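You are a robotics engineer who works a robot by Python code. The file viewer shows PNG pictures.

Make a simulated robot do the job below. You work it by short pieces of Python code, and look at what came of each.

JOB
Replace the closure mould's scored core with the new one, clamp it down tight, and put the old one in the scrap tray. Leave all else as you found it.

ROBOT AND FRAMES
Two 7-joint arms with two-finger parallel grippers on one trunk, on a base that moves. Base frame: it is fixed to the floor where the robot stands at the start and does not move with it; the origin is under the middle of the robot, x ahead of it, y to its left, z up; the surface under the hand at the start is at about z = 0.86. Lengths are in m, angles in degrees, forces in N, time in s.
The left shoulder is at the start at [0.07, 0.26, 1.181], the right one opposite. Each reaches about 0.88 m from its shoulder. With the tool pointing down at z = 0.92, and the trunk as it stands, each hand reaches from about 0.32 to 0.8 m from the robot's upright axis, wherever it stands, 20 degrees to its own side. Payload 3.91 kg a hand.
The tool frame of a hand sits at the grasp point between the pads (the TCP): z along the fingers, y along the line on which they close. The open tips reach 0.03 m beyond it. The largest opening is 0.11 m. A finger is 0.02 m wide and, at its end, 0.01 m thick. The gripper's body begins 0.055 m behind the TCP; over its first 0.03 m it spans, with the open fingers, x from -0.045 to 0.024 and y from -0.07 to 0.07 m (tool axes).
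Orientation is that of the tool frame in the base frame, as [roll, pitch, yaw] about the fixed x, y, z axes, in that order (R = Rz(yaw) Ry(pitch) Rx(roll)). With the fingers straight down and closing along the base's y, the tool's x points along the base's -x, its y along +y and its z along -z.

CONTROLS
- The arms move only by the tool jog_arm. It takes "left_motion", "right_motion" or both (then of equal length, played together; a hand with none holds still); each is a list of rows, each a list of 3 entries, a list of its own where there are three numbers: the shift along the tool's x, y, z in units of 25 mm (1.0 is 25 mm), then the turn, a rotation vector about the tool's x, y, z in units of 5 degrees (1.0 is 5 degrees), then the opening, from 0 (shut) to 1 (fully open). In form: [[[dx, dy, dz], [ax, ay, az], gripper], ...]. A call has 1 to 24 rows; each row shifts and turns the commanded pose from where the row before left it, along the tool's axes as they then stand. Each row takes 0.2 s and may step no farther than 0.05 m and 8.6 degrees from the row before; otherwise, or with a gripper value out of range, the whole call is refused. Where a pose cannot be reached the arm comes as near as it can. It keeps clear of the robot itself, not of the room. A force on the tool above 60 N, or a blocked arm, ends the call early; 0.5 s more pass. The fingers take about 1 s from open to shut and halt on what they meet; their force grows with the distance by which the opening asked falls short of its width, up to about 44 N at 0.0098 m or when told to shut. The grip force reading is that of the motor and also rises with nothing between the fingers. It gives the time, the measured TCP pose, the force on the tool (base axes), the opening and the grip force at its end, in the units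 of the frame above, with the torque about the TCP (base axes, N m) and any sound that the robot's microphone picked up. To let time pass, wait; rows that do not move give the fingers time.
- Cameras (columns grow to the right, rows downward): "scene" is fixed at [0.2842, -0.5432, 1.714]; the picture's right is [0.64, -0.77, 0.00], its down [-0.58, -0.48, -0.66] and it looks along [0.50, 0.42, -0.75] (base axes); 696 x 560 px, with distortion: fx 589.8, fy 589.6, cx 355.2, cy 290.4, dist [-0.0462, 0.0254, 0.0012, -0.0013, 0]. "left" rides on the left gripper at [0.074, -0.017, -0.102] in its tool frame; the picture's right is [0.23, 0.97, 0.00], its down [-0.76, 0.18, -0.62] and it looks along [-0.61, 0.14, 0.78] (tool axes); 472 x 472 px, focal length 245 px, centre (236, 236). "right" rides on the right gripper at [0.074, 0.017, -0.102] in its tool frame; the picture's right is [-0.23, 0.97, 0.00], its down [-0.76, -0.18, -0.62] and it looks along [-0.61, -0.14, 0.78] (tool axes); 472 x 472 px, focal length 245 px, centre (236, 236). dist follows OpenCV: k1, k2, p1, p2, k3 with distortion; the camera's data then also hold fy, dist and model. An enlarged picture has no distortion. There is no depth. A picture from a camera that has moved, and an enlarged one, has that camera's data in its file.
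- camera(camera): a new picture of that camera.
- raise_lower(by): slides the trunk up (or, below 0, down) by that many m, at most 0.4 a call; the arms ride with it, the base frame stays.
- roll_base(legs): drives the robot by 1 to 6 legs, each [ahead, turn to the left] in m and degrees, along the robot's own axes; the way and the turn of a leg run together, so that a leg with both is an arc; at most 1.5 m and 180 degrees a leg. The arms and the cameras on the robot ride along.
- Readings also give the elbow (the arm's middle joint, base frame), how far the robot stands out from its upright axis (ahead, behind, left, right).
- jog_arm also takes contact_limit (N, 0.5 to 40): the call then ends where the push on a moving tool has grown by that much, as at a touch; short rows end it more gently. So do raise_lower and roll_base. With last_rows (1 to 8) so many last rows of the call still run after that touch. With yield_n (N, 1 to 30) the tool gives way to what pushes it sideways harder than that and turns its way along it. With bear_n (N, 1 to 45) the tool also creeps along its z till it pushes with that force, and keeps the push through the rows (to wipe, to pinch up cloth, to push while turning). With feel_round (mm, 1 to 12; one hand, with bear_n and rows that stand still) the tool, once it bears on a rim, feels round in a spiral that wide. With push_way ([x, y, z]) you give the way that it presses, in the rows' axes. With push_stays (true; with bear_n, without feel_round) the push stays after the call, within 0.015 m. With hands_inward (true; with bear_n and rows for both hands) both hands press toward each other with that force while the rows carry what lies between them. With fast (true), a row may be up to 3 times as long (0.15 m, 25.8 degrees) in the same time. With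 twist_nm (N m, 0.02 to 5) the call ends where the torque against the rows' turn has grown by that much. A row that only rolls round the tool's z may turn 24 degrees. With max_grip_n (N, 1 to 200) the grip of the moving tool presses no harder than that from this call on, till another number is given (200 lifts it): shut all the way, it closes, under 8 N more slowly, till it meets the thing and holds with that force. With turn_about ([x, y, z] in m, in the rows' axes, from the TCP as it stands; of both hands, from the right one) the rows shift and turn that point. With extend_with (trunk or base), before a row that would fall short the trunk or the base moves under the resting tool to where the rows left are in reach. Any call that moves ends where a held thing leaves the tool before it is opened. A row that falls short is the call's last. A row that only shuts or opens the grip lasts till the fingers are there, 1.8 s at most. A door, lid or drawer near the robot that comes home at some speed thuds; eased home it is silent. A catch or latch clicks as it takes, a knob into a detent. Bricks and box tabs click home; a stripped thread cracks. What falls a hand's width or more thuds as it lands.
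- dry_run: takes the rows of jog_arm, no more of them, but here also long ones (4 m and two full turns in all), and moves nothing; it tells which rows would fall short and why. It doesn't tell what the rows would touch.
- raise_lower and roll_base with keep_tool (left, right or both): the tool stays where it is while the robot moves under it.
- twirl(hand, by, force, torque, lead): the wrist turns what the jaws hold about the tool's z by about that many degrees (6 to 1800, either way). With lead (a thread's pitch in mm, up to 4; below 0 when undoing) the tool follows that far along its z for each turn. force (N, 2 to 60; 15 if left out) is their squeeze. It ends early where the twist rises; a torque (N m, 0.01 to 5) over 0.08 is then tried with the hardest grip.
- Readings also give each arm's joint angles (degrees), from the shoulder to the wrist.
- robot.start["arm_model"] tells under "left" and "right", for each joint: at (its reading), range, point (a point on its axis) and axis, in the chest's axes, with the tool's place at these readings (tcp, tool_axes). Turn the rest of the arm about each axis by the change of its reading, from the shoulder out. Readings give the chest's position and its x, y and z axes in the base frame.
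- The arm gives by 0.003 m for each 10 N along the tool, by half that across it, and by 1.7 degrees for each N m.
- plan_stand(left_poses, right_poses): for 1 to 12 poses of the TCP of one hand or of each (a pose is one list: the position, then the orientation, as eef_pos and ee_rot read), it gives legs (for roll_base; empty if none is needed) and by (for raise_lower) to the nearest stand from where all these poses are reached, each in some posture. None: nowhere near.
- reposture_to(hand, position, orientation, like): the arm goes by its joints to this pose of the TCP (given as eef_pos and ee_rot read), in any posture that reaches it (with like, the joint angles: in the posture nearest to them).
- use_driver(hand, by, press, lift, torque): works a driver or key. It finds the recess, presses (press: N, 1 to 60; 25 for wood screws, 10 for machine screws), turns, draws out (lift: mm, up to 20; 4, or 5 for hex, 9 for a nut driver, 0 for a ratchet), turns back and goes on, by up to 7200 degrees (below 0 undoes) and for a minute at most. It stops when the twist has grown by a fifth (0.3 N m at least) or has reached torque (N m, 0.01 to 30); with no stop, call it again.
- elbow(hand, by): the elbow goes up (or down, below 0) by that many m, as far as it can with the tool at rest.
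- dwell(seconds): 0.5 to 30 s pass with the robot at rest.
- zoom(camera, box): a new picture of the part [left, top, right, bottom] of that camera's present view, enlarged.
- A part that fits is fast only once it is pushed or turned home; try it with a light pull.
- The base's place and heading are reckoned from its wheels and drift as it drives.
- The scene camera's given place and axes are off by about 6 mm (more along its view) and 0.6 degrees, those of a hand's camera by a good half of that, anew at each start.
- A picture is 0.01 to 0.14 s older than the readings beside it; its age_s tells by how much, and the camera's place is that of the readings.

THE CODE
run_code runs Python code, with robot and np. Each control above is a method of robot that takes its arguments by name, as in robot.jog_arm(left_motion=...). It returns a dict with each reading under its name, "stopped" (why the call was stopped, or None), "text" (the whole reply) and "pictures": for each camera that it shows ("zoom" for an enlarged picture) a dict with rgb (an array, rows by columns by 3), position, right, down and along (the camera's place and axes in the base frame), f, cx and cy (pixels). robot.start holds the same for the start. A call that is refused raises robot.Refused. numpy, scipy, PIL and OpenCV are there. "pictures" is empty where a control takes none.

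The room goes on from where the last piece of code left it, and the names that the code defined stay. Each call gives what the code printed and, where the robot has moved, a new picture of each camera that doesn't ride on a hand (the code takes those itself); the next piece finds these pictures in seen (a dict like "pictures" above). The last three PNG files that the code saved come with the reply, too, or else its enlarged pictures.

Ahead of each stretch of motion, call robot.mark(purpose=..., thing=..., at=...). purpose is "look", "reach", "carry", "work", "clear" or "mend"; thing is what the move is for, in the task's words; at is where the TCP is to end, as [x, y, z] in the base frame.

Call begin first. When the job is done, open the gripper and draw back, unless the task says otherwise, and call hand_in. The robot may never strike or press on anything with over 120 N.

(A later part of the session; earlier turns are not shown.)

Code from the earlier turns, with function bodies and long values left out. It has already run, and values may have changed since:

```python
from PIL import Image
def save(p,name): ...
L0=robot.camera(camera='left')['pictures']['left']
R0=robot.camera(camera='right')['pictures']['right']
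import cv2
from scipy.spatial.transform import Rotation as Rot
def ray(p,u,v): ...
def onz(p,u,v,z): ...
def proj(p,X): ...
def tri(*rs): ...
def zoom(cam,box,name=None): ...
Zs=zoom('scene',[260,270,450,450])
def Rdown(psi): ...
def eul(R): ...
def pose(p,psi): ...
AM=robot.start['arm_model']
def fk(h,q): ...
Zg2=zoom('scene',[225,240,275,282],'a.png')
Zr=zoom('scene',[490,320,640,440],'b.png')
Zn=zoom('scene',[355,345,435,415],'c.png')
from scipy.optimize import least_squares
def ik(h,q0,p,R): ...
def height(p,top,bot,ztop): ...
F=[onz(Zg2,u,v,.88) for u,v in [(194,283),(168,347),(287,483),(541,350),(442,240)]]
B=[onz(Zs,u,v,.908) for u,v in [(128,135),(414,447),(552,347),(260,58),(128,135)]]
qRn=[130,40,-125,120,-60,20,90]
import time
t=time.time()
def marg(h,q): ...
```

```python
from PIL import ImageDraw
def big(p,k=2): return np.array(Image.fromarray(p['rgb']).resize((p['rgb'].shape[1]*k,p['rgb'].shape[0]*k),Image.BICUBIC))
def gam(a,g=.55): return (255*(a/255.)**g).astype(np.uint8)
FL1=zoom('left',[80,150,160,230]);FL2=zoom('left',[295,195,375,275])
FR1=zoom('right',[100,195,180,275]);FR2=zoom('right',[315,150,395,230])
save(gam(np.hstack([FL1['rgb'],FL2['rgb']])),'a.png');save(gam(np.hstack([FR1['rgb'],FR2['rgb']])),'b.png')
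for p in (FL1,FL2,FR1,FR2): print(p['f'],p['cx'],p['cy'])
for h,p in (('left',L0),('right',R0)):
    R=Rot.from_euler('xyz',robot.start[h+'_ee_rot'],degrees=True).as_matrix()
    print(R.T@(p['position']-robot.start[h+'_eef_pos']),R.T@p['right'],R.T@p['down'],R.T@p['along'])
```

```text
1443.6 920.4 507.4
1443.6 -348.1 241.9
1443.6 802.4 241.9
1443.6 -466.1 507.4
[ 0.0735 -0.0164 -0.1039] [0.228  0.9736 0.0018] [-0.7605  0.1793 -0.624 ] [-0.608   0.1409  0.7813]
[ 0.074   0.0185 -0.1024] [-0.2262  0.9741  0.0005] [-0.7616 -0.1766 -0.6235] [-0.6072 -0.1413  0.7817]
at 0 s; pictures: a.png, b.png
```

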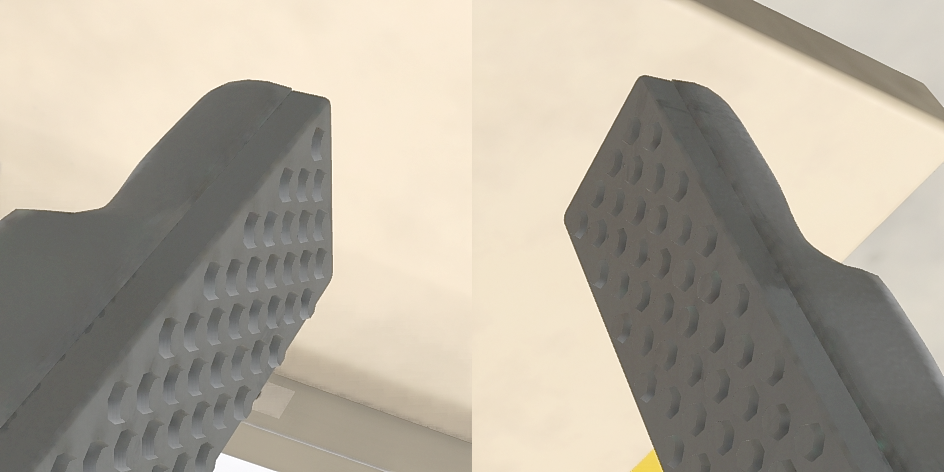

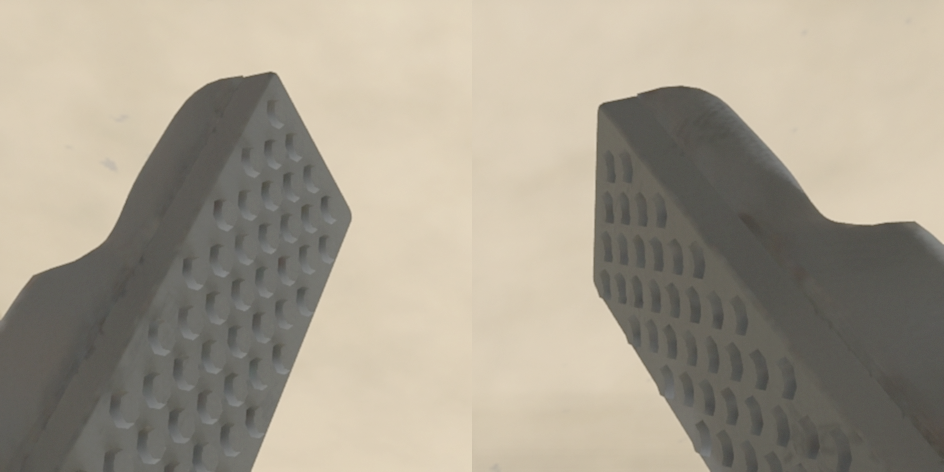

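```python
def orth(M):
    U,_,Vt=np.linalg.svd(M);return U@Vt
CN={'left':(np.array([.074,-.017,-.102]),orth(np.array([[.227,.9738,0],[-.761,.178,-.6238],[-.6076,.1411,.7815]]).T)),
    'right':(np.array([.074,.017,-.102]),orth(np.array([[-.227,.9738,0],[-.761,-.178,-.6238],[-.6076,-.1411,.7815]]).T))}
def camat(h,p,R,c,pic):
    t,Rc=CN[h]; Rc=Rot.from_rotvec(c[3:6]).as_matrix()@Rc; M=R@Rc
    return dict(position=p+R@(t+c[:3]),right=M[:,0],down=M[:,1],along=M[:,2],f=pic['f'],cx=pic['cx'],cy=pic['cy'],rgb=pic.get('rgb'))
FOBS={'left':[(FL1,1,-1,331,98),(FL1,-1,-1,333,279),(FL2,1,1,168,73),(FL2,-1,1,91,219)],
      'right':[(FR1,1,-1,274,70),(FR1,-1,-1,353,216),(FR2,1,1,126,104),(FR2,-1,1,121,285)]}
def fres(h,c,w,yy,zz):
    return np.concatenate([proj(camat(h,np.zeros(3),np.eye(3),c,p),[sx*w,sy*yy,zz])-[u,v] for p,sx,sy,u,v in FOBS[h]])
CAL={}
for h in CN:
    s=least_squares(lambda x:np.r_[fres(h,x[:6],x[6],.055,.03)/1.,x[:3]/.003,x[3:6]/.005],np.r_[np.zeros(6),.01],x_scale=.001)
    print(h,s.x[:3],np.degrees(s.x[3:6]),s.x[6],s.fun[:8]); CAL[h]=s.x[:6]
```

```text
left [-0.0004  0.0026  0.0052] [ 0.1487  0.1857 -0.316 ] 0.009656433999942666 [-0.3637  0.2035  0.4277  0.024   0.665   0.1133 -0.7234 -0.424 ]
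right [-0.0007 -0.0021  0.0068] [ 0.1478  0.0091 -0.1616] 0.009596689743712888 [ 0.4031 -0.0226 -0.3057  0.1743 -0.1394 -0.1546  0.0144 -0.0038]
at 0 s; pictures: none, as the robot has not moved
```

```python
LAST={}
def show(r,hs=('left','right')):
    LAST.update({k:v for k,v in r.items() if k!='pictures'})
    print('t',r.get('time_s'),'stopped:',r['stopped'])
    for h in hs:
        if h+'_eef_pos' in r: print(' ',h,r[h+'_eef_pos'],r[h+'_ee_rot'],'F',r[h+'_ft_force'],'M',r[h+'_moment'],'w',r[h+'_grip_width'],r[h+'_finger_force'],'q',r.get(h+'_joint angles'))
    known=('left_','right_','time_s','trunk','stands','chest axes')
    print('  |',' | '.join(l for l in r['text'].split('\n') if not l.startswith(known)))
q,e,el=ik('right',qRn,np.array([.4328,-.3008,1.08-1.181]),Rdown(256.4));print(q,e)
robot.mark(purpose='reach',thing='right clamp nut',at=[.698,-.281,1.08])
r=robot.reposture_to(hand='right',position=[.4328,-.3008,1.08],orientation=[float(x) for x in eul(Rdown(256.4))],like=[float(x) for x in q]);show(r)
if r['stopped'] is None and r['right_joint angles'][0]>60:
    r=robot.roll_base(legs=[[.255,2]]);show(r)
```

```text
[ 138.1411   41.1716 -125.2467  124.1196  -69.9735   28.2225   90.472 ] 0.001999131780625423
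Traceback (most recent call last):
  File "code13", line 12, in <module>
    r=robot.reposture_to(hand='right',position=[.4328,-.3008,1.08],orientation=[float(x) for x in eul(Rdown(256.4))],like=[float(x) for x in q]);show(r)
Refused: it found no way there; nothing moved
at 0 s; pictures: scene
```

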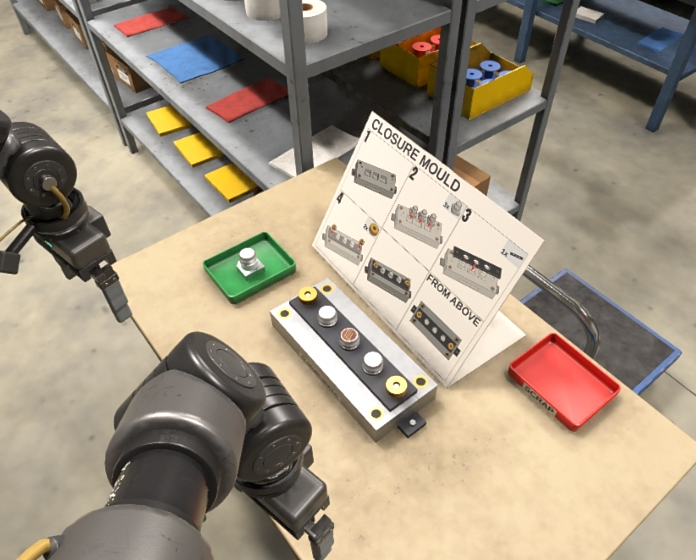

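```python
q0=np.array(AM['right']['at'])
def dev(q1,q0=q0):
    P=np.array([fk('right',q0+(q1-q0)*s)[0] for s in np.linspace(0,1,21)])
    d=P[-1]-P[0]; s=np.clip((P-P[0])@d/(d@d),0,1)
    return np.linalg.norm(P-P[0]-s[:,None]*d,axis=1).max(),min(P[0,2],P[-1,2])-P[:,2].min(),P
print(dev(q)[2][::2]+[0,0,1.181])
for p in ([.43,-.3,1.08],[.43,-.3,1.2],[.35,-.45,1.0],[.3,-.55,1.0],[.3,-.6,.95],[.35,-.5,.95],[.4,-.4,.98],[.3,-.6,1.1]):
    q1,e,el=ik('right',qRn,np.array(p)-[0,0,1.181],Rdown(256.4)); print(p,q1.round(0),round(e,1),dev(q1)[:2])
def longrow(h,p0,R0_,p1,R1,g=1):
    return [list(map(float,R0_.T@(np.array(p1)-p0)/.025)),list(map(float,np.degrees(Rot.from_matrix(R0_.T@R1).as_rotvec())/5)),g]
pr=np.array([.4084,-.3329,1.098])
for tgt in ([.46,-.18,.95],[.5,.105,.93],[.64,-.49,.93]):
    print(robot.dry_run(right_motion=[longrow('right',pr,Rdown(180),tgt,Rdown(256))])['text'])
```

```text
[[ 0.4084 -0.3329  1.098 ]
 [ 0.3885 -0.4133  1.1203]
 [ 0.362  -0.4604  1.1097]
 [ 0.3485 -0.47    1.0778]
 [ 0.3539 -0.4455  1.043 ]
 [ 0.3713 -0.3976  1.0196]
 [ 0.3896 -0.3413  1.0116]
 [ 0.4022 -0.2927  1.0149]
 [ 0.4107 -0.2656  1.0246]
 [ 0.4207 -0.2681  1.0431]
 [ 0.4328 -0.3008  1.08  ]]
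[0.43, -0.3, 1.08] [ 138.   41. -125.  125.  -70.   28.   91.] 0.0 (np.float64(0.1503536748092783), np.float64(0.06742654074591224))
[0.43, -0.3, 1.2] [ 155.   35. -130.  114.  -74.   47.   80.] 0.0 (np.float64(0.14844762695256394), np.float64(0.04068195886756097))
[0.35, -0.45, 1.0] [ 145.   70. -139.  133.  -82.   15.   70.] 0.0 (np.float64(0.11998103068768763), np.float64(0.04101164636291832))
[0.3, -0.55, 1.0] [ 147.   76. -147.  121.  -84.   10.   53.] 72.3 (np.float64(0.13349705442522372), np.float64(0.038336044475692416))
[0.3, -0.6, 0.95] [ 141.   84. -147.  106.  -84.    4.   33.] 61.7 (np.float64(0.16325172429918017), np.float64(0.02318510892770942))
[0.35, -0.5, 0.95] [ 138.   78. -139.  125.  -84.    6.   57.] 0.0 (np.float64(0.14548592937294302), np.float64(0.02583810432325767))
[0.4, -0.4, 0.98] [ 129.   59. -130.  128.  -74.   12.   77.] 0.0 (np.float64(0.15128104319321858), np.float64(0.03718498653377966))
[0.3, -0.6, 1.1] [ 152.   69. -147.  108.  -84.   19.   44.] 139.3 (np.float64(0.10224272542962669), np.float64(0.07863237234443574))
right hand would fall short: row 1 (row 1: joint 1, 2 at its end (1 is at the shoulder); short by 0.057 m and 19.0 degrees; another posture of the arm reaches the last pose; with extend_with the robot looks for a place from which the rows are in reach)
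right hand would fall short: row 1 (row 1: joint 1, 2, 5 at its end (1 is at the shoulder); short by 0.342 m and 54.0 degrees; the last pose is in reach with the trunk moved by 0.2 m; with extend_with the robot looks for a place from which the rows are in reach)
right hand would fall short: row 1 (row 1: joint 1, 2 at its end (1 is at the shoulder); short by 0.026 m and 6.0 degrees; another posture of the arm reaches the last pose; with extend_with the robot looks for a place from which the rows are in reach)
at 0 s; pictures: scene
```

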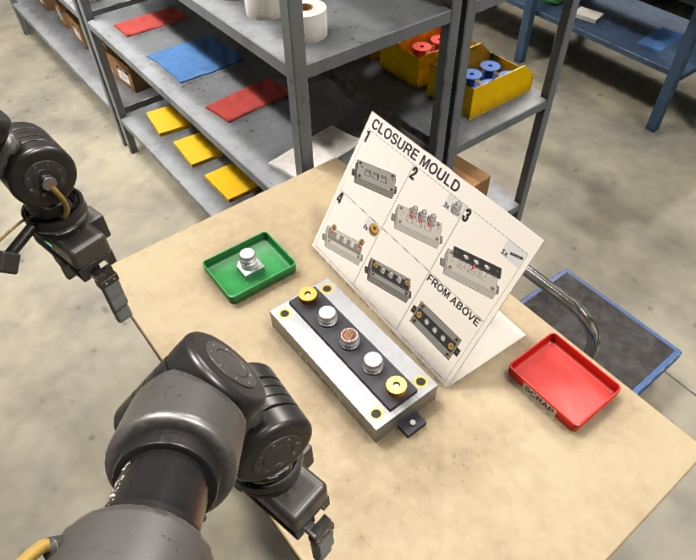

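```python
for p in ([.43,-.3,1.03],[.43,-.33,1.03],[.43,-.36,1.04],[.40,-.33,1.04],[.46,-.33,1.04],[.40,-.3,1.08],[.43,-.3,1.15],[.43,-.33,1.15],[.43,-.4,1.06]):
    q1,e,el=ik('right',qRn,np.array(p)-[0,0,1.181],Rdown(255)); print(p,q1.round(0),round(e,1),np.array(dev(q1)[:2]))
pl=np.array([.4538,.0546,1.1475])
for y in (.09,.075,.06,.04):
    print(y,robot.dry_run(right_motion=[longrow('right',pr,Rdown(180),[.5,y,.92],Rdown(255))])['text'])
    print(robot.plan_stand(right_poses=[pose([.5,y,.92],255)])['text'])
for y in (-.12,-.10,-.085):
    print(y,robot.dry_run(left_motion=[longrow('left',pl,Rdown(180),[.483,y,.94],Rdown(255))])['text'])
```

```text
[0.43, -0.3, 1.03] [ 130.   43. -124.  127.  -69.   20.   94.] 0.0 [0.155  0.0466]
[0.43, -0.33, 1.03] [ 132.   46. -126.  126.  -71.   20.   89.] 0.0 [0.1632 0.0513]
[0.43, -0.36, 1.04] [ 135.   50. -129.  124.  -73.   22.   83.] 0.0 [0.1598 0.0599]
[0.4, -0.33, 1.04] [ 136.   49. -126.  132.  -71.   21.   93.] 0.0 [0.1568 0.0479]
[0.46, -0.33, 1.04] [ 132.   44. -127.  118.  -71.   23.   84.] 0.0 [0.1661 0.0628]
[0.4, -0.3, 1.08] [ 140.   44. -124.  131.  -70.   28.   97.] 0.0 [0.1464 0.0591]
[0.43, -0.3, 1.15] [ 148.   38. -127.  119.  -72.   39.   87.] 0.0 [0.1473 0.055 ]
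[0.43, -0.33, 1.15] [ 150.   41. -131.  118.  -74.   39.   82.] 0.0 [0.1556 0.0611]
[0.43, -0.4, 1.06] [ 141.   53. -134.  120.  -76.   25.   74.] 0.0 [0.1373 0.0753]
0.09 right hand would fall short: row 1 (row 1: joint 1, 2, 5 at its end (1 is at the shoulder); short by 0.33 m and 53.0 degrees; the last pose is in reach with the trunk moved by 0.15 m; with extend_with the robot looks for a place from which the rows are in reach)
legs: [[0.0, -90.0], [-0.075, 0.0], [0.0, 90.0]]
by: 0.1
0.075 right hand would fall short: row 1 (row 1: joint 1, 2, 5 at its end (1 is at the shoulder); short by 0.317 m and 52.0 degrees; the last pose is in reach with the trunk moved by 0.15 m; with extend_with the robot looks for a place from which the rows are in reach)
legs: [[0.0, 15.0]]
by: 0.0
0.06 right hand would fall short: row 1 (row 1: joint 1, 2, 5 at its end (1 is at the shoulder); short by 0.302 m and 51.0 degrees; the last pose is in reach with the trunk moved by 0.15 m; with extend_with the robot looks for a place from which the rows are in reach)
legs: [[0.0, 15.0]]
by: 0.0
0.04 right hand would fall short: row 1 (row 1: joint 1, 2, 5 at its end (1 is at the shoulder); short by 0.284 m and 50.0 degrees; the last pose is in reach with the trunk moved by 0.15 m; with extend_with the robot looks for a place from which the rows are in reach)
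legs: [[0.0, 15.0]]
by: 0.0
-0.12 every row is in reach
-0.1 every row is in reach
-0.085 every row is in reach
at 0 s; pictures: scene
```

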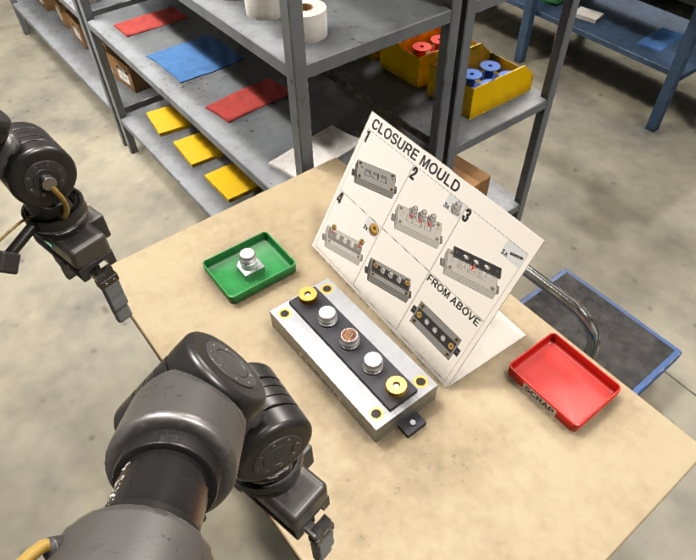

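```python
pe=[.41,-.295,1.035]
q,e,el=ik('right',qRn,np.array(pe)-[0,0,1.181],Rdown(256.4));print(q,e,dev(q)[:2])
robot.mark(purpose='reach',thing='right clamp nut',at=[.675,-.276,1.035])
r=robot.reposture_to(hand='right',position=pe,orientation=[float(x) for x in eul(Rdown(256.4))],like=[float(x) for x in q]);show(r)
if r['stopped'] is None and r['right_joint angles'][0]>60:
    r=robot.roll_base(legs=[[.255,2]]);show(r)
```

```text
[ 132.0754   43.1313 -123.1144  131.3774  -68.7202   20.6551   96.9161] 0.003231624890865758 (np.float64(0.15047441389794827), np.float64(0.042740686093511004))
Traceback (most recent call last):
  File "code16", line 5, in <module>
    r=robot.reposture_to(hand='right',position=pe,orientation=[float(x) for x in eul(Rdown(256.4))],like=[float(x) for x in q]);show(r)
Refused: it found no way there; nothing moved
at 0 s; pictures: scene
```

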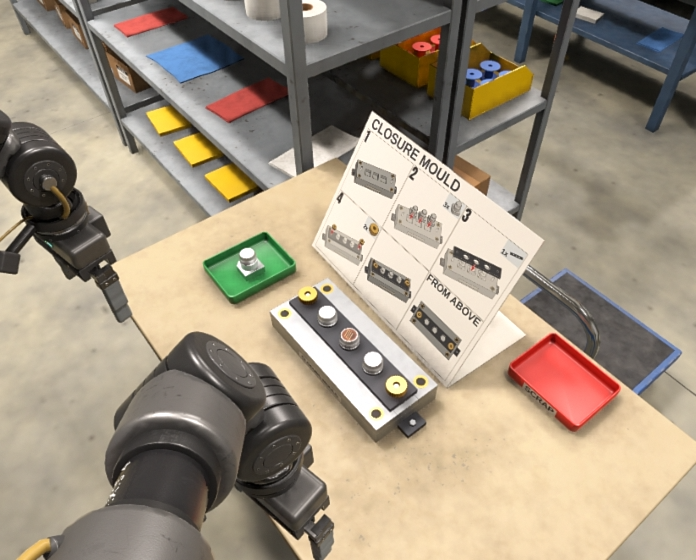

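```python
def ik3(h,q0,p,R,q3):
    rg=np.array(AM[h]['range'])
    def f(q):
        x,Rx,_,_=fk(h,q)
        return np.r_[(p-x)*1000,300*Rot.from_matrix(R@Rx.T).as_rotvec(),.1*(q[2]-q3)]
    s=least_squares(f,np.clip(q0,rg[:,0]+1,rg[:,1]-1),bounds=(rg[:,0],rg[:,1]),max_nfev=60)
    return s.x,np.linalg.norm(s.fun[:6])
C=[]
for x in (.35,.43,.5):
  for y in (-.2,-.3,-.4):
    for z in (1.02,1.1,1.2):
      for q3 in (-100,-112,-125):
        q1,e=ik3('right',qRn,np.array([x,y,z-1.181]),Rdown(256.4),q3)
        if e>.3 or marg('right',q1)<3: continue
        d,dip,P=dev(q1); tilt=max(np.degrees(np.arccos(-fk('right',q0+(q1-q0)*s)[1][2,2].clip(-1,1))) for s in np.linspace(0,1,11))
        C.append((dip,d,tilt,[x,y,z],q1))
C.sort(key=lambda c:c[0])
for c in C[:30]: print(np.array(c[:3]),c[3],c[4].round(0))
```

```text
[ 0.      0.122  50.4121] [0.35, -0.2, 1.2] [ 146.   33. -100.  129.  -75.   50.  112.]
[ 0.      0.1182 53.5981] [0.35, -0.2, 1.2] [ 154.   31. -112.  129.  -64.   50.  113.]
[ 0.      0.1119 57.2874] [0.35, -0.2, 1.2] [ 162.   27. -125.  129.  -52.   50.  113.]
[ 0.0127  0.1394 47.9874] [0.35, -0.3, 1.2] [ 162.   42. -125.  130.  -73.   50.   93.]
[ 0.0219  0.1266 56.2409] [0.43, -0.2, 1.2] [ 152.   24. -125.  114.  -63.   49.   98.]
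[ 0.0233  0.1286 49.6034] [0.43, -0.2, 1.02] [ 130.   26. -125.  127.  -57.   20.  109.]
[ 0.0246  0.1346 51.9313] [0.43, -0.2, 1.2] [ 145.   27. -112.  113.  -76.   46.   95.]
[ 0.0306  0.1366 44.4282] [0.43, -0.2, 1.02] [ 122.   30. -112.  126.  -69.   19.  108.]
[ 0.0314  0.1073 54.6796] [0.35, -0.2, 1.1] [ 149.   27. -125.  139.  -49.   31.  121.]
[ 0.0349  0.113  50.3958] [0.35, -0.2, 1.1] [ 141.   31. -112.  140.  -60.   32.  122.]
[ 0.037   0.1426 40.1617] [0.43, -0.2, 1.02] [ 114.   32. -100.  126.  -80.   18.  108.]
[ 0.0387  0.1162 46.8085] [0.35, -0.2, 1.1] [ 133.   33. -100.  140.  -70.   33.  123.]
[ 0.0401  0.1515 47.9285] [0.43, -0.3, 1.2] [ 152.   36. -125.  113.  -79.   45.   80.]
[ 0.0432  0.1557 40.4718] [0.43, -0.3, 1.02] [ 130.   42. -125.  127.  -68.   19.   93.]
[ 0.0437  0.1622 35.9904] [0.43, -0.3, 1.02] [ 121.   45. -112.  127.  -78.   18.   93.]
[ 0.0469  0.1447 49.6344] [0.5, -0.2, 1.02] [ 125.   24. -125.  110.  -61.   23.   97.]
[ 0.0522  0.1371 44.288 ] [0.35, -0.3, 1.1] [ 149.   45. -125.  141.  -67.   33.  103.]
[ 0.0529  0.1542 44.338 ] [0.5, -0.2, 1.02] [ 118.   27. -112.  109.  -74.   20.   94.]
[ 0.0533  0.1442 55.8386] [0.5, -0.2, 1.2] [ 144.   19. -125.   97.  -72.   48.   83.]
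[ 0.0548  0.1523 32.3805] [0.43, -0.4, 1.02] [ 130.   57. -125.  121.  -79.   18.   73.]
[ 0.057   0.1233 53.1836] [0.43, -0.2, 1.1] [ 141.   26. -125.  123.  -57.   33.  106.]
[ 0.0619  0.1775 37.1736] [0.5, -0.3, 1.02] [ 118.   40. -112.  109.  -80.   18.   80.]
[ 0.062   0.1297 48.4386] [0.43, -0.2, 1.1] [ 133.   29. -112.  123.  -70.   31.  105.]
[ 0.0624  0.1685 41.9211] [0.5, -0.3, 1.02] [ 125.   37. -125.  110.  -69.   21.   82.]
[ 0.0738  0.1839 35.1421] [0.5, -0.4, 1.02] [ 125.   49. -125.  104.  -77.   20.   64.]
[ 0.0755  0.1494 44.3288] [0.43, -0.3, 1.1] [ 141.   41. -125.  124.  -71.   31.   90.]
[ 0.0835  0.1387 52.8803] [0.5, -0.2, 1.1] [ 135.   23. -125.  107.  -63.   35.   94.]
[ 0.088   0.149  47.8781] [0.5, -0.2, 1.1] [ 127.   26. -112.  106.  -77.   31.   90.]
[ 0.0992  0.1635 45.1949] [0.5, -0.3, 1.1] [ 134.   35. -125.  107.  -74.   32.   78.]
at 0 s; pictures: none, as the robot has not moved
```

```python
for pe,q3 in [([.43,-.23,1.03],-120),([.43,-.2,1.02],-122),([.38,-.27,1.18],-122),([.35,-.2,1.2],-112),([.38,-.4,.98],-128)]:
    q,e=ik3('right',qRn,np.array(pe)-[0,0,1.181],Rdown(256.4),q3);print(pe,q.round(0),round(e,2),np.array(dev(q)[:2]))
    robot.mark(purpose='reach',thing='right clamp nut',at=[pe[0]+.263,pe[1]+.019,pe[2]])
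    try:
        r=robot.reposture_to(hand='right',position=pe,orientation=[float(x) for x in eul(Rdown(256.4))],like=[float(x) for x in q]);show(r);break
    except robot.Refused as ex: print(ex)
```

```text
[0.43, -0.23, 1.03] [ 128.   33. -120.  127.  -65.   20.  104.] 0.0 [0.1375 0.0351]
it found no way there; nothing moved
[0.43, -0.2, 1.02] [ 128.   27. -122.  127.  -60.   19.  109.] 0.0 [0.1301 0.0251]
it found no way there; nothing moved
[0.38, -0.27, 1.18] [ 154.   38. -122.  127.  -70.   45.   97.] 0.0 [0.1352 0.0224]
it found no way there; nothing moved
[0.35, -0.2, 1.2] [ 154.   31. -112.  129.  -64.   50.  113.] 0.0 [0.1182 0.    ]
it found no way there; nothing moved
[0.38, -0.4, 0.98] [ 129.   62. -128.  132.  -77.   11.   79.] 0.0 [0.1461 0.0331]
t 5.6 stopped: None
  left [0.4535, 0.0523, 1.1463] [-180.0, -0.1, -180.0] F [-0.3, 0.4, 0.5] M [0.01, 0.0, -0.03] w 0.1099 0.1 q [137.9, 6.8, -113.1, 103.4, -61.9, 42.4, -172.5]
  right [0.3799, -0.4005, 0.9799] [179.9, 0.1, -103.6] F [-0.2, 0.7, 0.4] M [-0.03, -0.02, 0.01] w 0.1103 0.1 q [127.9, 62.7, -125.9, 132.3, -77.7, 11.4, 79.1]
  | robot x, y, heading: [0.0005, -0.0013, 0.1] | chest position: [0.0011, -0.0009, 1.1826]
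at 6 s; pictures: scene
```

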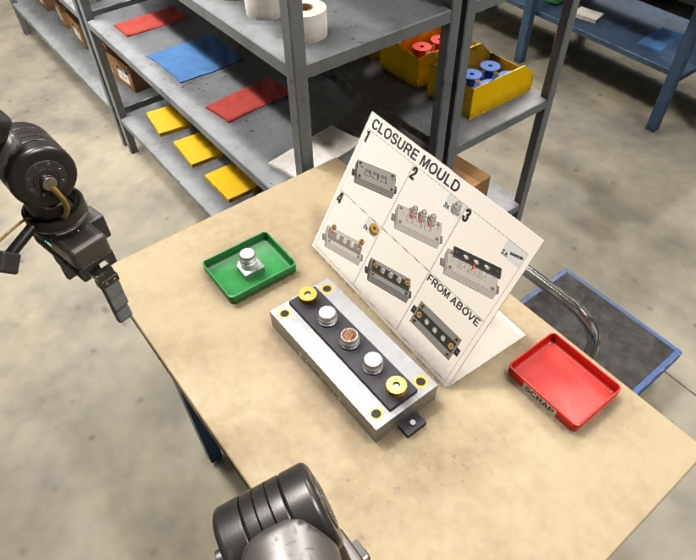

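```python
robot.mark(purpose='reach',thing='right clamp nut',at=[.649,-.382,.98])
r=robot.roll_base(legs=[[.255,2]]);show(r);print(r['stands out'],r['chest axes'])
L1=robot.camera(camera='left')['pictures']['left'];R1=robot.camera(camera='right')['pictures']['right']
save(np.hstack([L1['rgb'],R1['rgb']]),'a.png')
```

```text
t 7.8 stopped: None
  left [0.7055, 0.0741, 1.1469] [180.0, -0.1, -178.1] F [0.3, 0.2, -0.7] M [-0.04, -0.02, -0.05] w 0.1099 0.1 q [137.9, 6.8, -113.1, 103.4, -61.9, 42.4, -172.5]
  right [0.6448, -0.3824, 0.9789] [179.9, -0.1, -101.7] F [0.0, 0.3, 0.1] M [0.0, -0.02, 0.0] w 0.1103 0.1 q [127.8, 62.5, -125.9, 132.3, -77.8, 11.3, 79.4]
  | robot x, y, heading: [0.2479, 0.0028, 1.6] | chest position: [0.2515, 0.0048, 1.1809]
[0.503, 0.284, 0.345, 0.66] [[0.9995, 0.0331, -0.0013], [-0.0331, 0.9995, 0.0002], [0.0013, -0.0001, 1.0]]
at 8 s; pictures: scene, a.png
```

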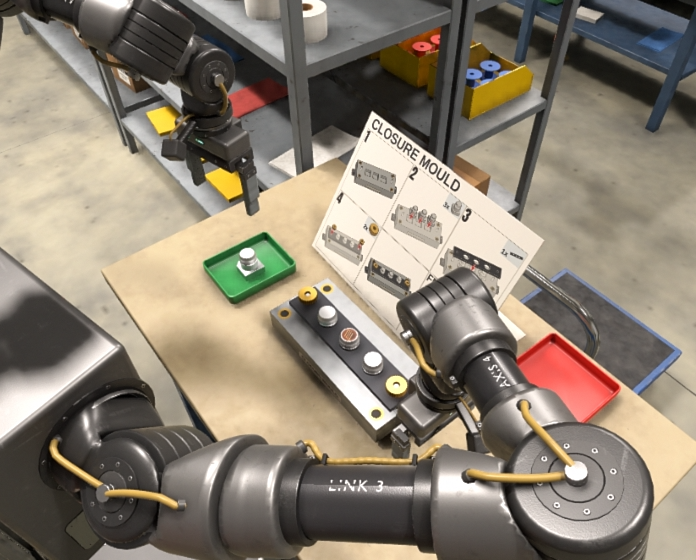

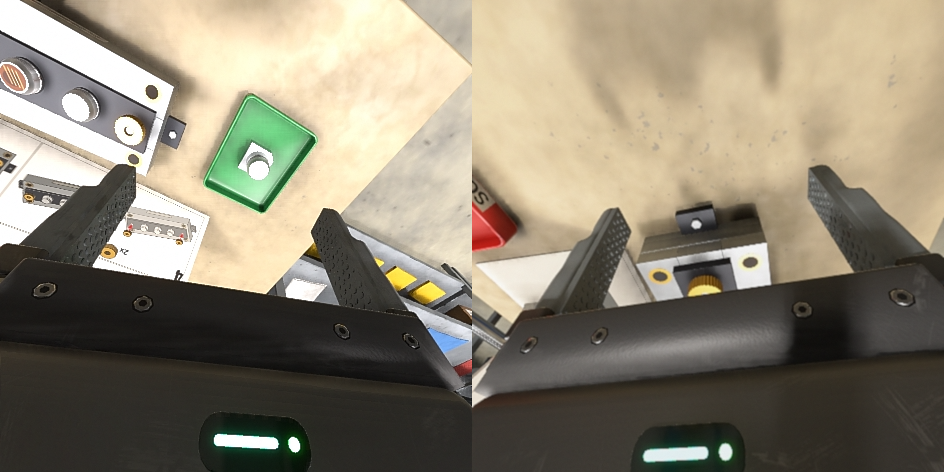

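```python
def rp(h): return np.array(LAST[h+'_eef_pos']),Rot.from_euler('xyz',LAST[h+'_ee_rot'],degrees=True).as_matrix()
BASEPIC=dict(f=244.7,cx=236.,cy=236.)
def zat(h,X,half=40):
    p,R=rp(h); u,v=proj(camat(h,p,R,CAL[h],BASEPIC),X)
    u=np.clip(u,half,472-half);v=np.clip(v,half,472-half)
    z=zoom(h,[u-half,v-half,u+half,v+half]); z['p']=p;z['R']=R;z['h']=h; return z
def zbox(h,box):
    z=zoom(h,box); z['p'],z['R']=rp(h); z['h']=h; return z
def cc(z): return camat(z['h'],z['p'],z['R'],CAL[z['h']],z)
VL1a=zbox('left',[100,70,200,170]);VL1b=zbox('left',[218,122,298,202]);VR1=zbox('right',[165,185,295,315]);VL1c=zbox('left',[0,0,200,200])
save(np.hstack([VL1a['rgb'],VL1b['rgb']]),'a.png');save(np.hstack([VL1c['rgb'],VR1['rgb']]),'b.png')
for z in (VL1a,VR1): print(z['R'].T@(z['position']-z['p']),z['R'].T@z['right'],z['R'].T@z['along'])
```

```text
[ 0.0749 -0.016  -0.1017] [ 0.2283  0.9736 -0.0003] [-0.6075  0.1428  0.7813]
[ 0.0729  0.0162 -0.1019] [-0.2283  0.9736 -0.0003] [-0.6072 -0.1422  0.7817]
at 8 s; pictures: a.png, b.png
```

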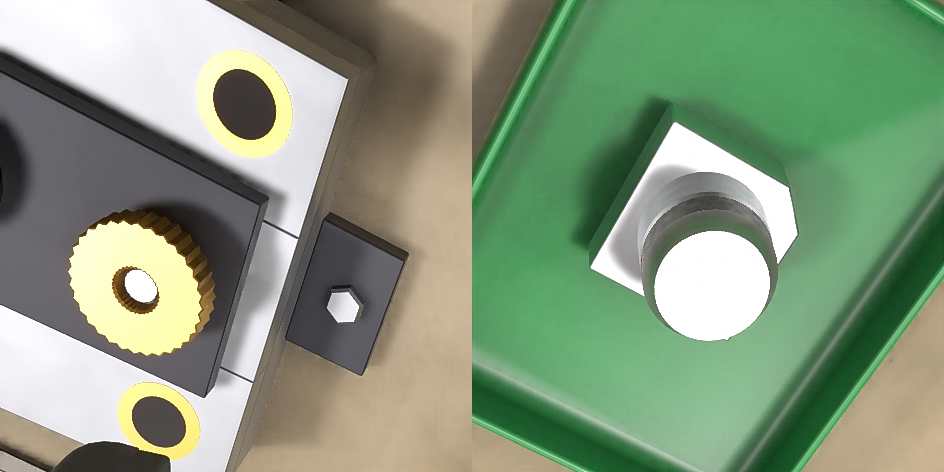

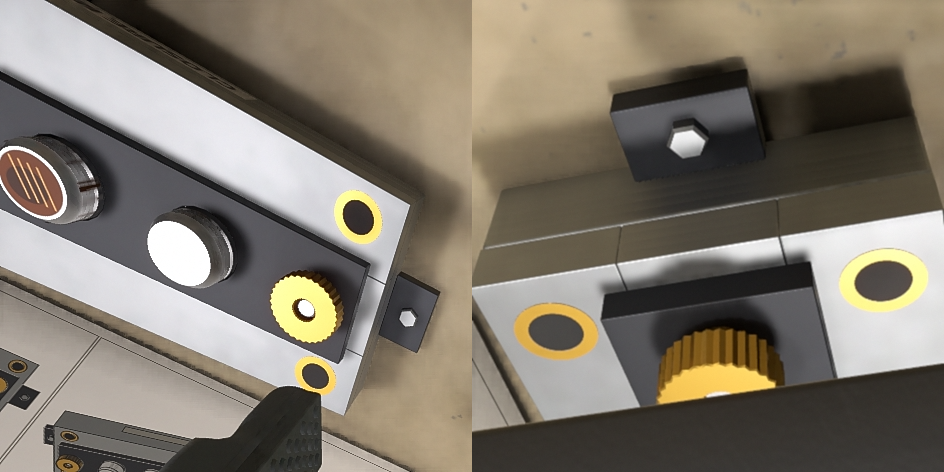

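```python
for z in (.900,.905,.91):
    a,b=onz(cc(VL1a),245,104,z),onz(cc(VL1a),159,422,z); print('L',z,a,b,np.linalg.norm(a-b),np.degrees(np.arctan2(*(b-a)[1::-1])),'nut',onz(cc(VL1a),135,289,z+.022))
    a,b=onz(cc(VR1),884-472,280,z),onz(cc(VR1),556-472,331,z); print('R',z,a,b,np.linalg.norm(a-b),np.degrees(np.arctan2(*(b-a)[1::-1])),'nut',onz(cc(VR1),719-472,403,z+.022))
for z in (.92,.925,.93): print(onz(Zs,201,73,z),onz(Zs,477,357,z))
```

```text
L 0.9 [ 0.7055 -0.0301  0.9   ] [ 0.7984 -0.0503  0.9   ] 0.09508539430288346 -12.31345593371355 nut [ 0.7522 -0.0501  0.922 ]
R 0.9 [ 0.649  -0.2774  0.9   ] [ 0.7415 -0.2972  0.9   ] 0.09459567051090269 -12.08109394005699 nut [ 0.7004 -0.2735  0.922 ]
L 0.905 [ 0.7045 -0.0288  0.905 ] [ 0.796  -0.0488  0.905 ] 0.09370275285223674 -12.313455933713543 nut [ 0.7504 -0.0485  0.927 ]
R 0.905 [ 0.648  -0.2824  0.905 ] [ 0.7379 -0.3016  0.905 ] 0.09188069332640394 -12.081093940056958 nut [ 0.6977 -0.2793  0.927 ]
L 0.91 [ 0.7034 -0.0275  0.91  ] [ 0.7936 -0.0472  0.91  ] 0.0923201114015899 -12.313455933713534 nut [ 0.7485 -0.0468  0.932 ]
R 0.91 [ 0.6471 -0.2874  0.91  ] [ 0.7342 -0.3061  0.91  ] 0.08916571614190537 -12.081093940057015 nut [ 0.6949 -0.2851  0.932 ]
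[ 0.7546 -0.0383  0.92  ] [ 0.7057 -0.274   0.92  ]
[ 0.7517 -0.0415  0.925 ] [ 0.7031 -0.2757  0.925 ]
[ 0.7487 -0.0447  0.93  ] [ 0.7004 -0.2774  0.93  ]
at 8 s; pictures: none, as the robot has not moved
```

```python
from scipy.spatial.transform import Slerp
CMD={h:dict(p=rp(h)[0],R=rp(h)[1],g=1.) for h in ('left','right')}
def sync(h): CMD[h]['p'],CMD[h]['R']=rp(h)
def curve(P,rad=.03):
    P=[np.array(p,float) for p in P]; out=[P[0]]
    for a,b,c in zip(P,P[1:],P[2:]):
        la,lc=np.linalg.norm(a-b),np.linalg.norm(c-b); r_=min(rad,la/2,lc/2)
        A,B_=b+(a-b)/la*r_,b+(c-b)/lc*r_
        out+=[(1-t)**2*A+2*t*(1-t)*b+t*t*B_ for t in np.linspace(0,1,12)]
    out=np.array(out+[P[-1]]); s=np.r_[0,np.cumsum(np.linalg.norm(np.diff(out,axis=0),axis=1))]
    return out,s
def prof(n):
    v=np.array([min(1,(i+.6)/2.5,(n-i-.4)/2.5) for i in range(n)]);return np.cumsum(v)/v.sum()
def asR(h,R): return CMD[h]['R'] if R is None else (Rdown(R) if np.isscalar(R) else R)
def nrows(h,P,R=None,g=None,step=.035,rad=.03):
    _,s=curve([CMD[h]['p']]+list(P),rad); a=np.degrees(Rot.from_matrix(CMD[h]['R'].T@asR(h,R)).magnitude())
    n=1
    while np.diff(np.r_[0,prof(n)]).max()*max(s[-1]/step,a/8.2)>1: n+=1
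    return n
def rows(h,P,R=None,g=None,step=.035,rad=.03,n=None):
    n=n or nrows(h,P,R,g,step,rad); c=CMD[h]; R=asR(h,R); g=c['g'] if g is None else g
    pts,s=curve([c['p']]+list(P),rad); sl=Slerp([0,1],Rot.from_matrix([c['R'],R])); p0,Rp=c['p'],c['R']; out=[]
    for t in prof(n):
        t=min(t,1); p=np.array([np.interp(t*s[-1],s,pts[:,k]) for k in range(3)]); Rn=sl(t).as_matrix()
        out.append(longrow(h,p0,Rp,p,Rn,float(g))); p0,Rp=p,Rn
    return out,dict(p=np.array(P[-1],float),R=R,g=g)
def go(left=None,right=None,hold=0,dry=False,**kw):
    sp={h:s for h,s in (('left',left),('right',right)) if s}
    n=max(s.get('n') or nrows(h,**{k:v for k,v in s.items() if k!='n'}) for h,s in sp.items())
    rs={h:rows(h,**{**s,'n':n}) for h,s in sp.items()}
    a={h+'_motion':v[0]+[[[0,0,0],[0,0,0],float(v[1]['g'])]]*hold for h,v in rs.items()}
    d=robot.dry_run(**a)['text']
    if dry or 'every row is in reach' not in d:
        print('DRY',n,d)
        if dry: return
        raise RuntimeError(d)
    r=robot.jog_arm(**a,**kw); show(r,tuple(sp))
    for h in sp:
        CMD[h]=rs[h][1]
        if r['stopped']: sync(h)
        else: print('  err mm',(rp(h)[0]-CMD[h]['p'])*1000)
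    return r
robot.mark(purpose='reach',thing='right clamp nut',at=[.699,-.277,.972])
r=go(right=dict(P=[[.699,-.277,.972]],R=257.9,g=.6),left=dict(P=[[.756,-.01,1.05]],R=282,g=.6))
VR2=zbox('right',[120,60,360,300]);VL2=zbox('left',[100,20,360,280])
save(big(VR2),'a.png');save(big(VL2),'b.png')
```

```text
t 11.3 stopped: None
  left [0.7534, -0.01, 1.0493] [179.9, 0.0, -78.0] F [-0.6, 0.5, 0.1] M [0.0, 0.02, 0.02] w 0.0658 0.0 q [120.1, -6.4, -109.8, 84.8, -69.4, 31.9, -78.1]
  right [0.6991, -0.2766, 0.9728] [-179.9, 0.2, -102.1] F [-0.3, -0.5, -0.2] M [0.0, -0.01, 0.01] w 0.0663 0.1 q [119.1, 43.0, -120.6, 125.6, -69.8, 11.2, 93.0]
  | left joints allow a turn about the tool's z of: [110.0, -250.0] | right joints allow a turn about the tool's z of: [80.0, -260.0] | robot x, y, heading: [0.2478, 0.0028, 1.6] | chest position: [0.2509, 0.0051, 1.1811]
  err mm [-2.6  0.  -0.7]
  err mm [0.1 0.4 0.8]
at 11 s; pictures: scene, a.png, b.png
```

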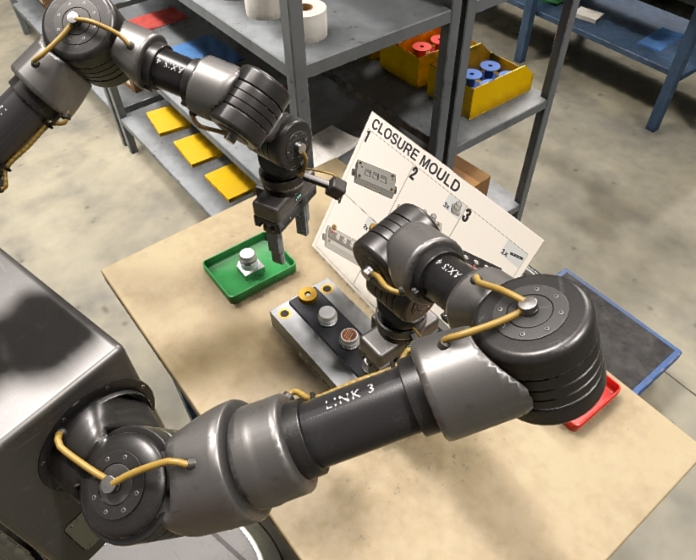

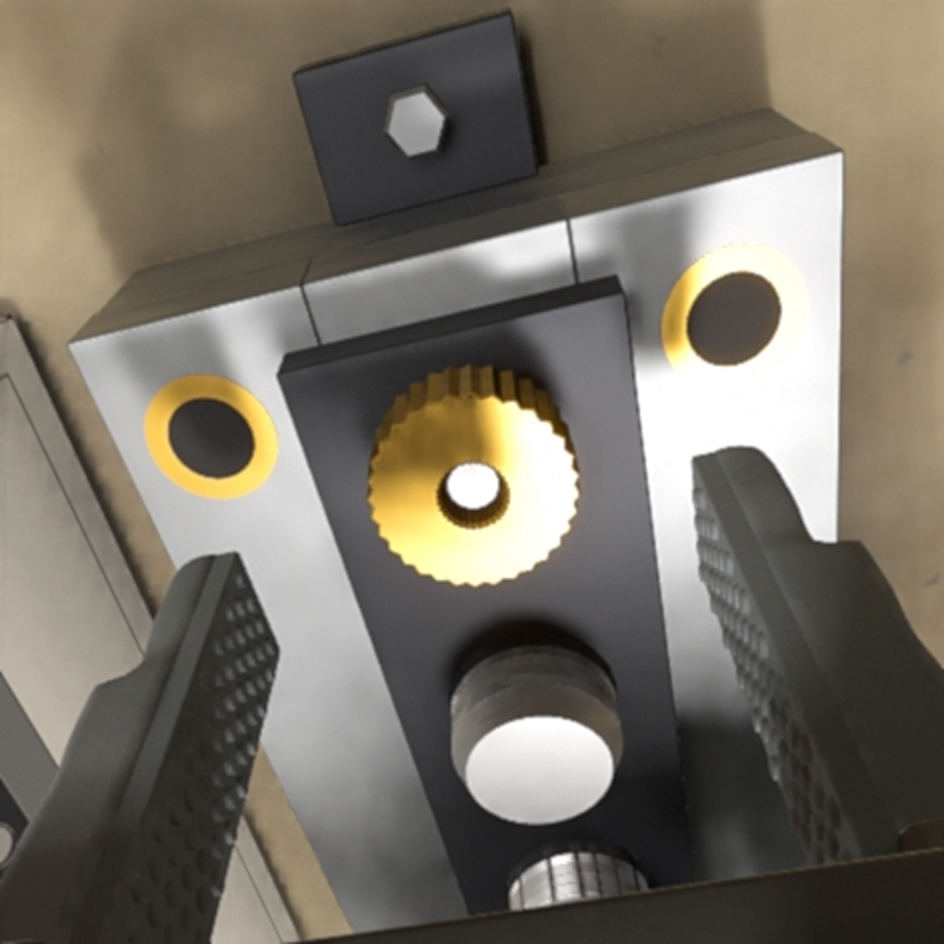

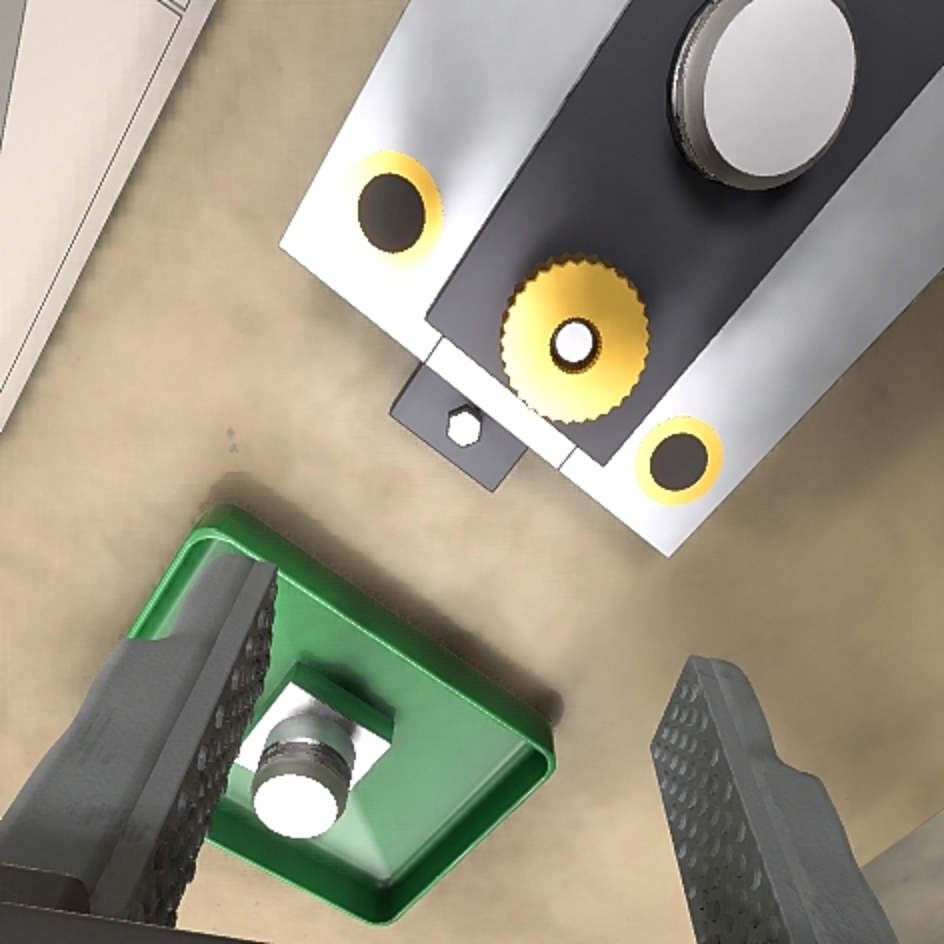

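```python
def projN(c,X):
    d=X-c['position']; zc=d@c['along']
    return c['cx']+c['f']*(d@c['right'])/zc,c['cy']+c['f']*(d@c['down'])/zc
def rect(c,X,half=.02,res=.0001,ang=0):
    n=int(round(2*half/res))+1; a=np.linspace(half,-half,n); U,V=np.meshgrid(a,a,indexing='ij')
    eu=np.array([np.cos(np.radians(ang)),np.sin(np.radians(ang)),0]);ev=np.array([-eu[1],eu[0],0])
    W=np.array(X)+U[...,None]*eu+V[...,None]*ev; u,v=projN(c,W)
    return cv2.remap(c['rgb'],u.astype(np.float32),v.astype(np.float32),cv2.INTER_LINEAR),W
def circ(c,X,r0,r1,ch=None,sign=0,arc=(0,360)):
    X=np.array(X,float); im=c['rgb'].astype(np.float32)
    if ch is not None: im=(im@np.array(ch,np.float32))[...,None]
    for it in range(2):
        an=np.radians(np.arange(*arc,3.)); rr=np.linspace(r0,r1,80); D=np.c_[np.cos(an),np.sin(an),0*an]
        W=X+D[:,None]*rr[None,:,None]; u,v=projN(c,W)
        I=cv2.remap(im,u.astype(np.float32),v.astype(np.float32),cv2.INTER_LINEAR); I=cv2.GaussianBlur(I,(9,1),1.5).reshape(len(an),80,-1)
        G=np.gradient(I,axis=1); G=np.linalg.norm(G,axis=2) if sign==0 else sign*G.sum(2)
        E=W[np.arange(len(an)),G[:,2:-2].argmax(1)+2][:,:2]
        s=least_squares(lambda x:(np.linalg.norm(E-x[:2],axis=1)-x[2])*1000,np.r_[X[:2],np.median(np.linalg.norm(E-X[:2],axis=1))],loss='cauchy',f_scale=.2,x_scale=.001)
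        X[:2]=s.x[:2]
    return X,s.x[2],np.median(abs(s.fun))
def rayto(c,X): d=X-c['position'];return c['position'],d/np.linalg.norm(d)
def feat(z,u,v,zz,r0,r1,**k):
    c=cc(z) if 'h' in z else z; X,r_,e=circ(c,onz(c,u,v,zz),r0,r1,**k); print('   ',X,round(r_*1000,2),round(e,2)); return rayto(c,X)
T={}
T['NR']=tri(feat(VR1,412,280,.903,.005,.009),feat(VR2,367,159,.903,.005,.009))
T['FR']=tri(feat(VR1,84,331,.903,.005,.009),feat(VR2,105,219,.903,.005,.009))
T['NL']=tri(feat(VL1a,245,104,.903,.005,.009),feat(VL2,339,231,.903,.005,.009))
T['FL']=tri(feat(VL1a,159,422,.903,.005,.009),feat(VL2,196,106,.903,.005,.009))
T['nutL']=tri(feat(VL1a,135,289,.925,.0045,.008,sign=1),feat(VL2,288,172,.925,.0045,.008,sign=1))
T['studL']=tri(feat(VL1a,140,286,.92,.002,.005,sign=-1),feat(VL2,287,170,.92,.002,.005,sign=-1))
T['new']=tri(feat(VL1b,240,286,.915,.009,.015,sign=-1),feat(VL2,147,402,.915,.009,.015,sign=-1))
T['c1']=tri(feat(VL1c,179,252,.94,.009,.015,sign=-1),feat(VL2,390,41,.94,.009,.015,sign=-1))
T['nutR']=tri(ray(cc(VR1),247,403),feat(VR2,237,248,.925,.0045,.008,sign=1))
T['barNR']=tri(ray(cc(VR1),813-472,288),ray(cc(VR2),311.5,146))
T['barFR']=tri(ray(cc(VR1),602-472,321),ray(cc(VR2),139,186.5))
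T['barNL']=tri(ray(cc(VL1a),262,206),ray(cc(VL2),303,233))
T['barFL']=tri(ray(cc(VL1a),206,397),ray(cc(VL2),213,159.5))
for k,v in T.items(): print(k,v[0],np.array(v[1]))
for a,b in (('NR','FR'),('NL','FL'),('NR','NL'),('FR','FL'),('nutR','nutL'),('barNR','barFR')):
    d=T[b][0]-T[a][0];print(a,b,np.linalg.norm(d),np.degrees(np.arctan2(d[1],d[0])))
```

```text
[ 0.6487 -0.2802  0.903 ] 7.71 0.03
    [ 0.6497 -0.2786  0.903 ] 7.73 0.05
    [ 0.7396 -0.2995  0.903 ] 7.72 0.06
    [ 0.7409 -0.2979  0.903 ] 7.73 0.05
    [ 0.7051 -0.0295  0.903 ] 7.91 0.03
    [ 0.7032 -0.0271  0.903 ] 7.79 0.07
    [ 0.7969 -0.0496  0.903 ] 7.91 0.03
    [ 0.7943 -0.0468  0.903 ] 7.81 0.06
    [ 0.7513 -0.0491  0.925 ] 5.98 0.07
    [ 0.746  -0.0439  0.925 ] 5.94 0.06
    [ 0.7518 -0.0495  0.92  ] 4.11 0.06
    [ 0.7459 -0.0437  0.92  ] 4.18 0.06
    [0.761 0.125 0.915] 13.83 0.04
    [0.7611 0.1242 0.915 ] 13.96 0.13
    [ 0.7351 -0.1013  0.94  ] 13.94 0.08
    [ 0.736  -0.1004  0.94  ] 13.52 0.04
    [ 0.6981 -0.2779  0.925 ] 6.01 0.09
NR [ 0.6493 -0.2775  0.9002] [0.0001 0.0001]
FR [ 0.742  -0.2969  0.9   ] [0.0002 0.0002]
NL [ 0.7044 -0.0282  0.9072] [0.0003 0.0003]
FL [ 0.794  -0.0476  0.9091] [0. 0.]
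nutL [ 0.7476 -0.0456  0.9352] [0.0001 0.0001]
studL [ 0.7477 -0.0456  0.9315] [0.0001 0.0001]
new [0.7612 0.125  0.9142] [0.0002 0.0002]
c1 [ 0.7355 -0.1009  0.9397] [0.0006 0.0006]
nutR [ 0.6979 -0.2787  0.9265] [0.0001 0.0001]
barNR [ 0.6648 -0.2929  0.9105] [0.0003 0.0003]
barFR [ 0.7208 -0.3048  0.9105] [0.0002 0.0002]
barNL [ 0.724  -0.0207  0.9164] [0.0005 0.0005]
barFL [ 0.7789 -0.0325  0.9169] [0.0004 0.0004]
NR FR 0.09471548954020308 -11.87372071503934
NL FL 0.09171131965163165 -12.245437974882314
NR NL 0.25538280988684325 77.5444930991873
FR FL 0.2548440703718364 78.22416327174564
nutR nutL 0.23844729486722904 77.94378268121886
barNR barFR 0.057193215635721155 -12.04529437728866
at 11 s; pictures: none, as the robot has not moved
```

```python
VR2['cmd']=dict(CMD['right']);VL2['cmd']=dict(CMD['left'])
off=CMD['right']['p']-VR2['p']
tgt=np.array([.6981,-.2779,.9445])+off
robot.mark(purpose='reach',thing='right clamp nut',at=list(map(float,tgt)))
r=go(right=dict(P=[tgt],g=.42,step=.012))
VR3=zbox('right',[150,120,330,300]);VR3['cmd']=dict(CMD['right']);save(big(VR3),'a.png')
def tc(z): # camera in a level frame at the TCP: x = tool x, y = -tool y, z up
    return camat(z['h'],np.zeros(3),Rdown(0),CAL[z['h']],z)
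for zz in (-.017,-.019,-.021):
    print(zz,circ(tc(VR3),[0,0,zz],.004,.0085,sign=1),circ(tc(VR2),[0,0,zz-.0283],.004,.0085,sign=1))
```

```text
t 12.6 stopped: None
  right [0.698, -0.2775, 0.9444] [-179.9, 0.2, -102.1] F [0.0, -0.3, 0.0] M [0.0, -0.02, 0.0] w 0.0461 0.0 q [115.1, 43.2, -121.4, 125.3, -68.5, 6.9, 92.6]
  | right joints allow a turn about the tool's z of: [80.0, -260.0] | robot x, y, heading: [0.2478, 0.0028, 1.6] | chest position: [0.2509, 0.0054, 1.1811]
  err mm [0.  0.8 0.7]
-0.017 (array([ 0.001 , -0.0002, -0.017 ]), np.float64(0.005231017335113387), np.float64(0.08707789937091115)) (array([ 0.0026, -0.001 , -0.0453]), np.float64(0.005900068431660408), np.float64(0.15120365311498085))
-0.019 (array([-0.0004,  0.0001, -0.019 ]), np.float64(0.005311593350958487), np.float64(0.08407100502014729)) (array([ 0.0019, -0.0008, -0.0473]), np.float64(0.005975954189324129), np.float64(0.07072509017967904))
-0.021 (array([-0.0017,  0.0003, -0.021 ]), np.float64(0.005400976265696874), np.float64(0.09234830956672979)) (array([ 0.0009, -0.0007, -0.0493]), np.float64(0.006061697389356233), np.float64(0.07287683346304764))
at 13 s; pictures: scene, a.png
```

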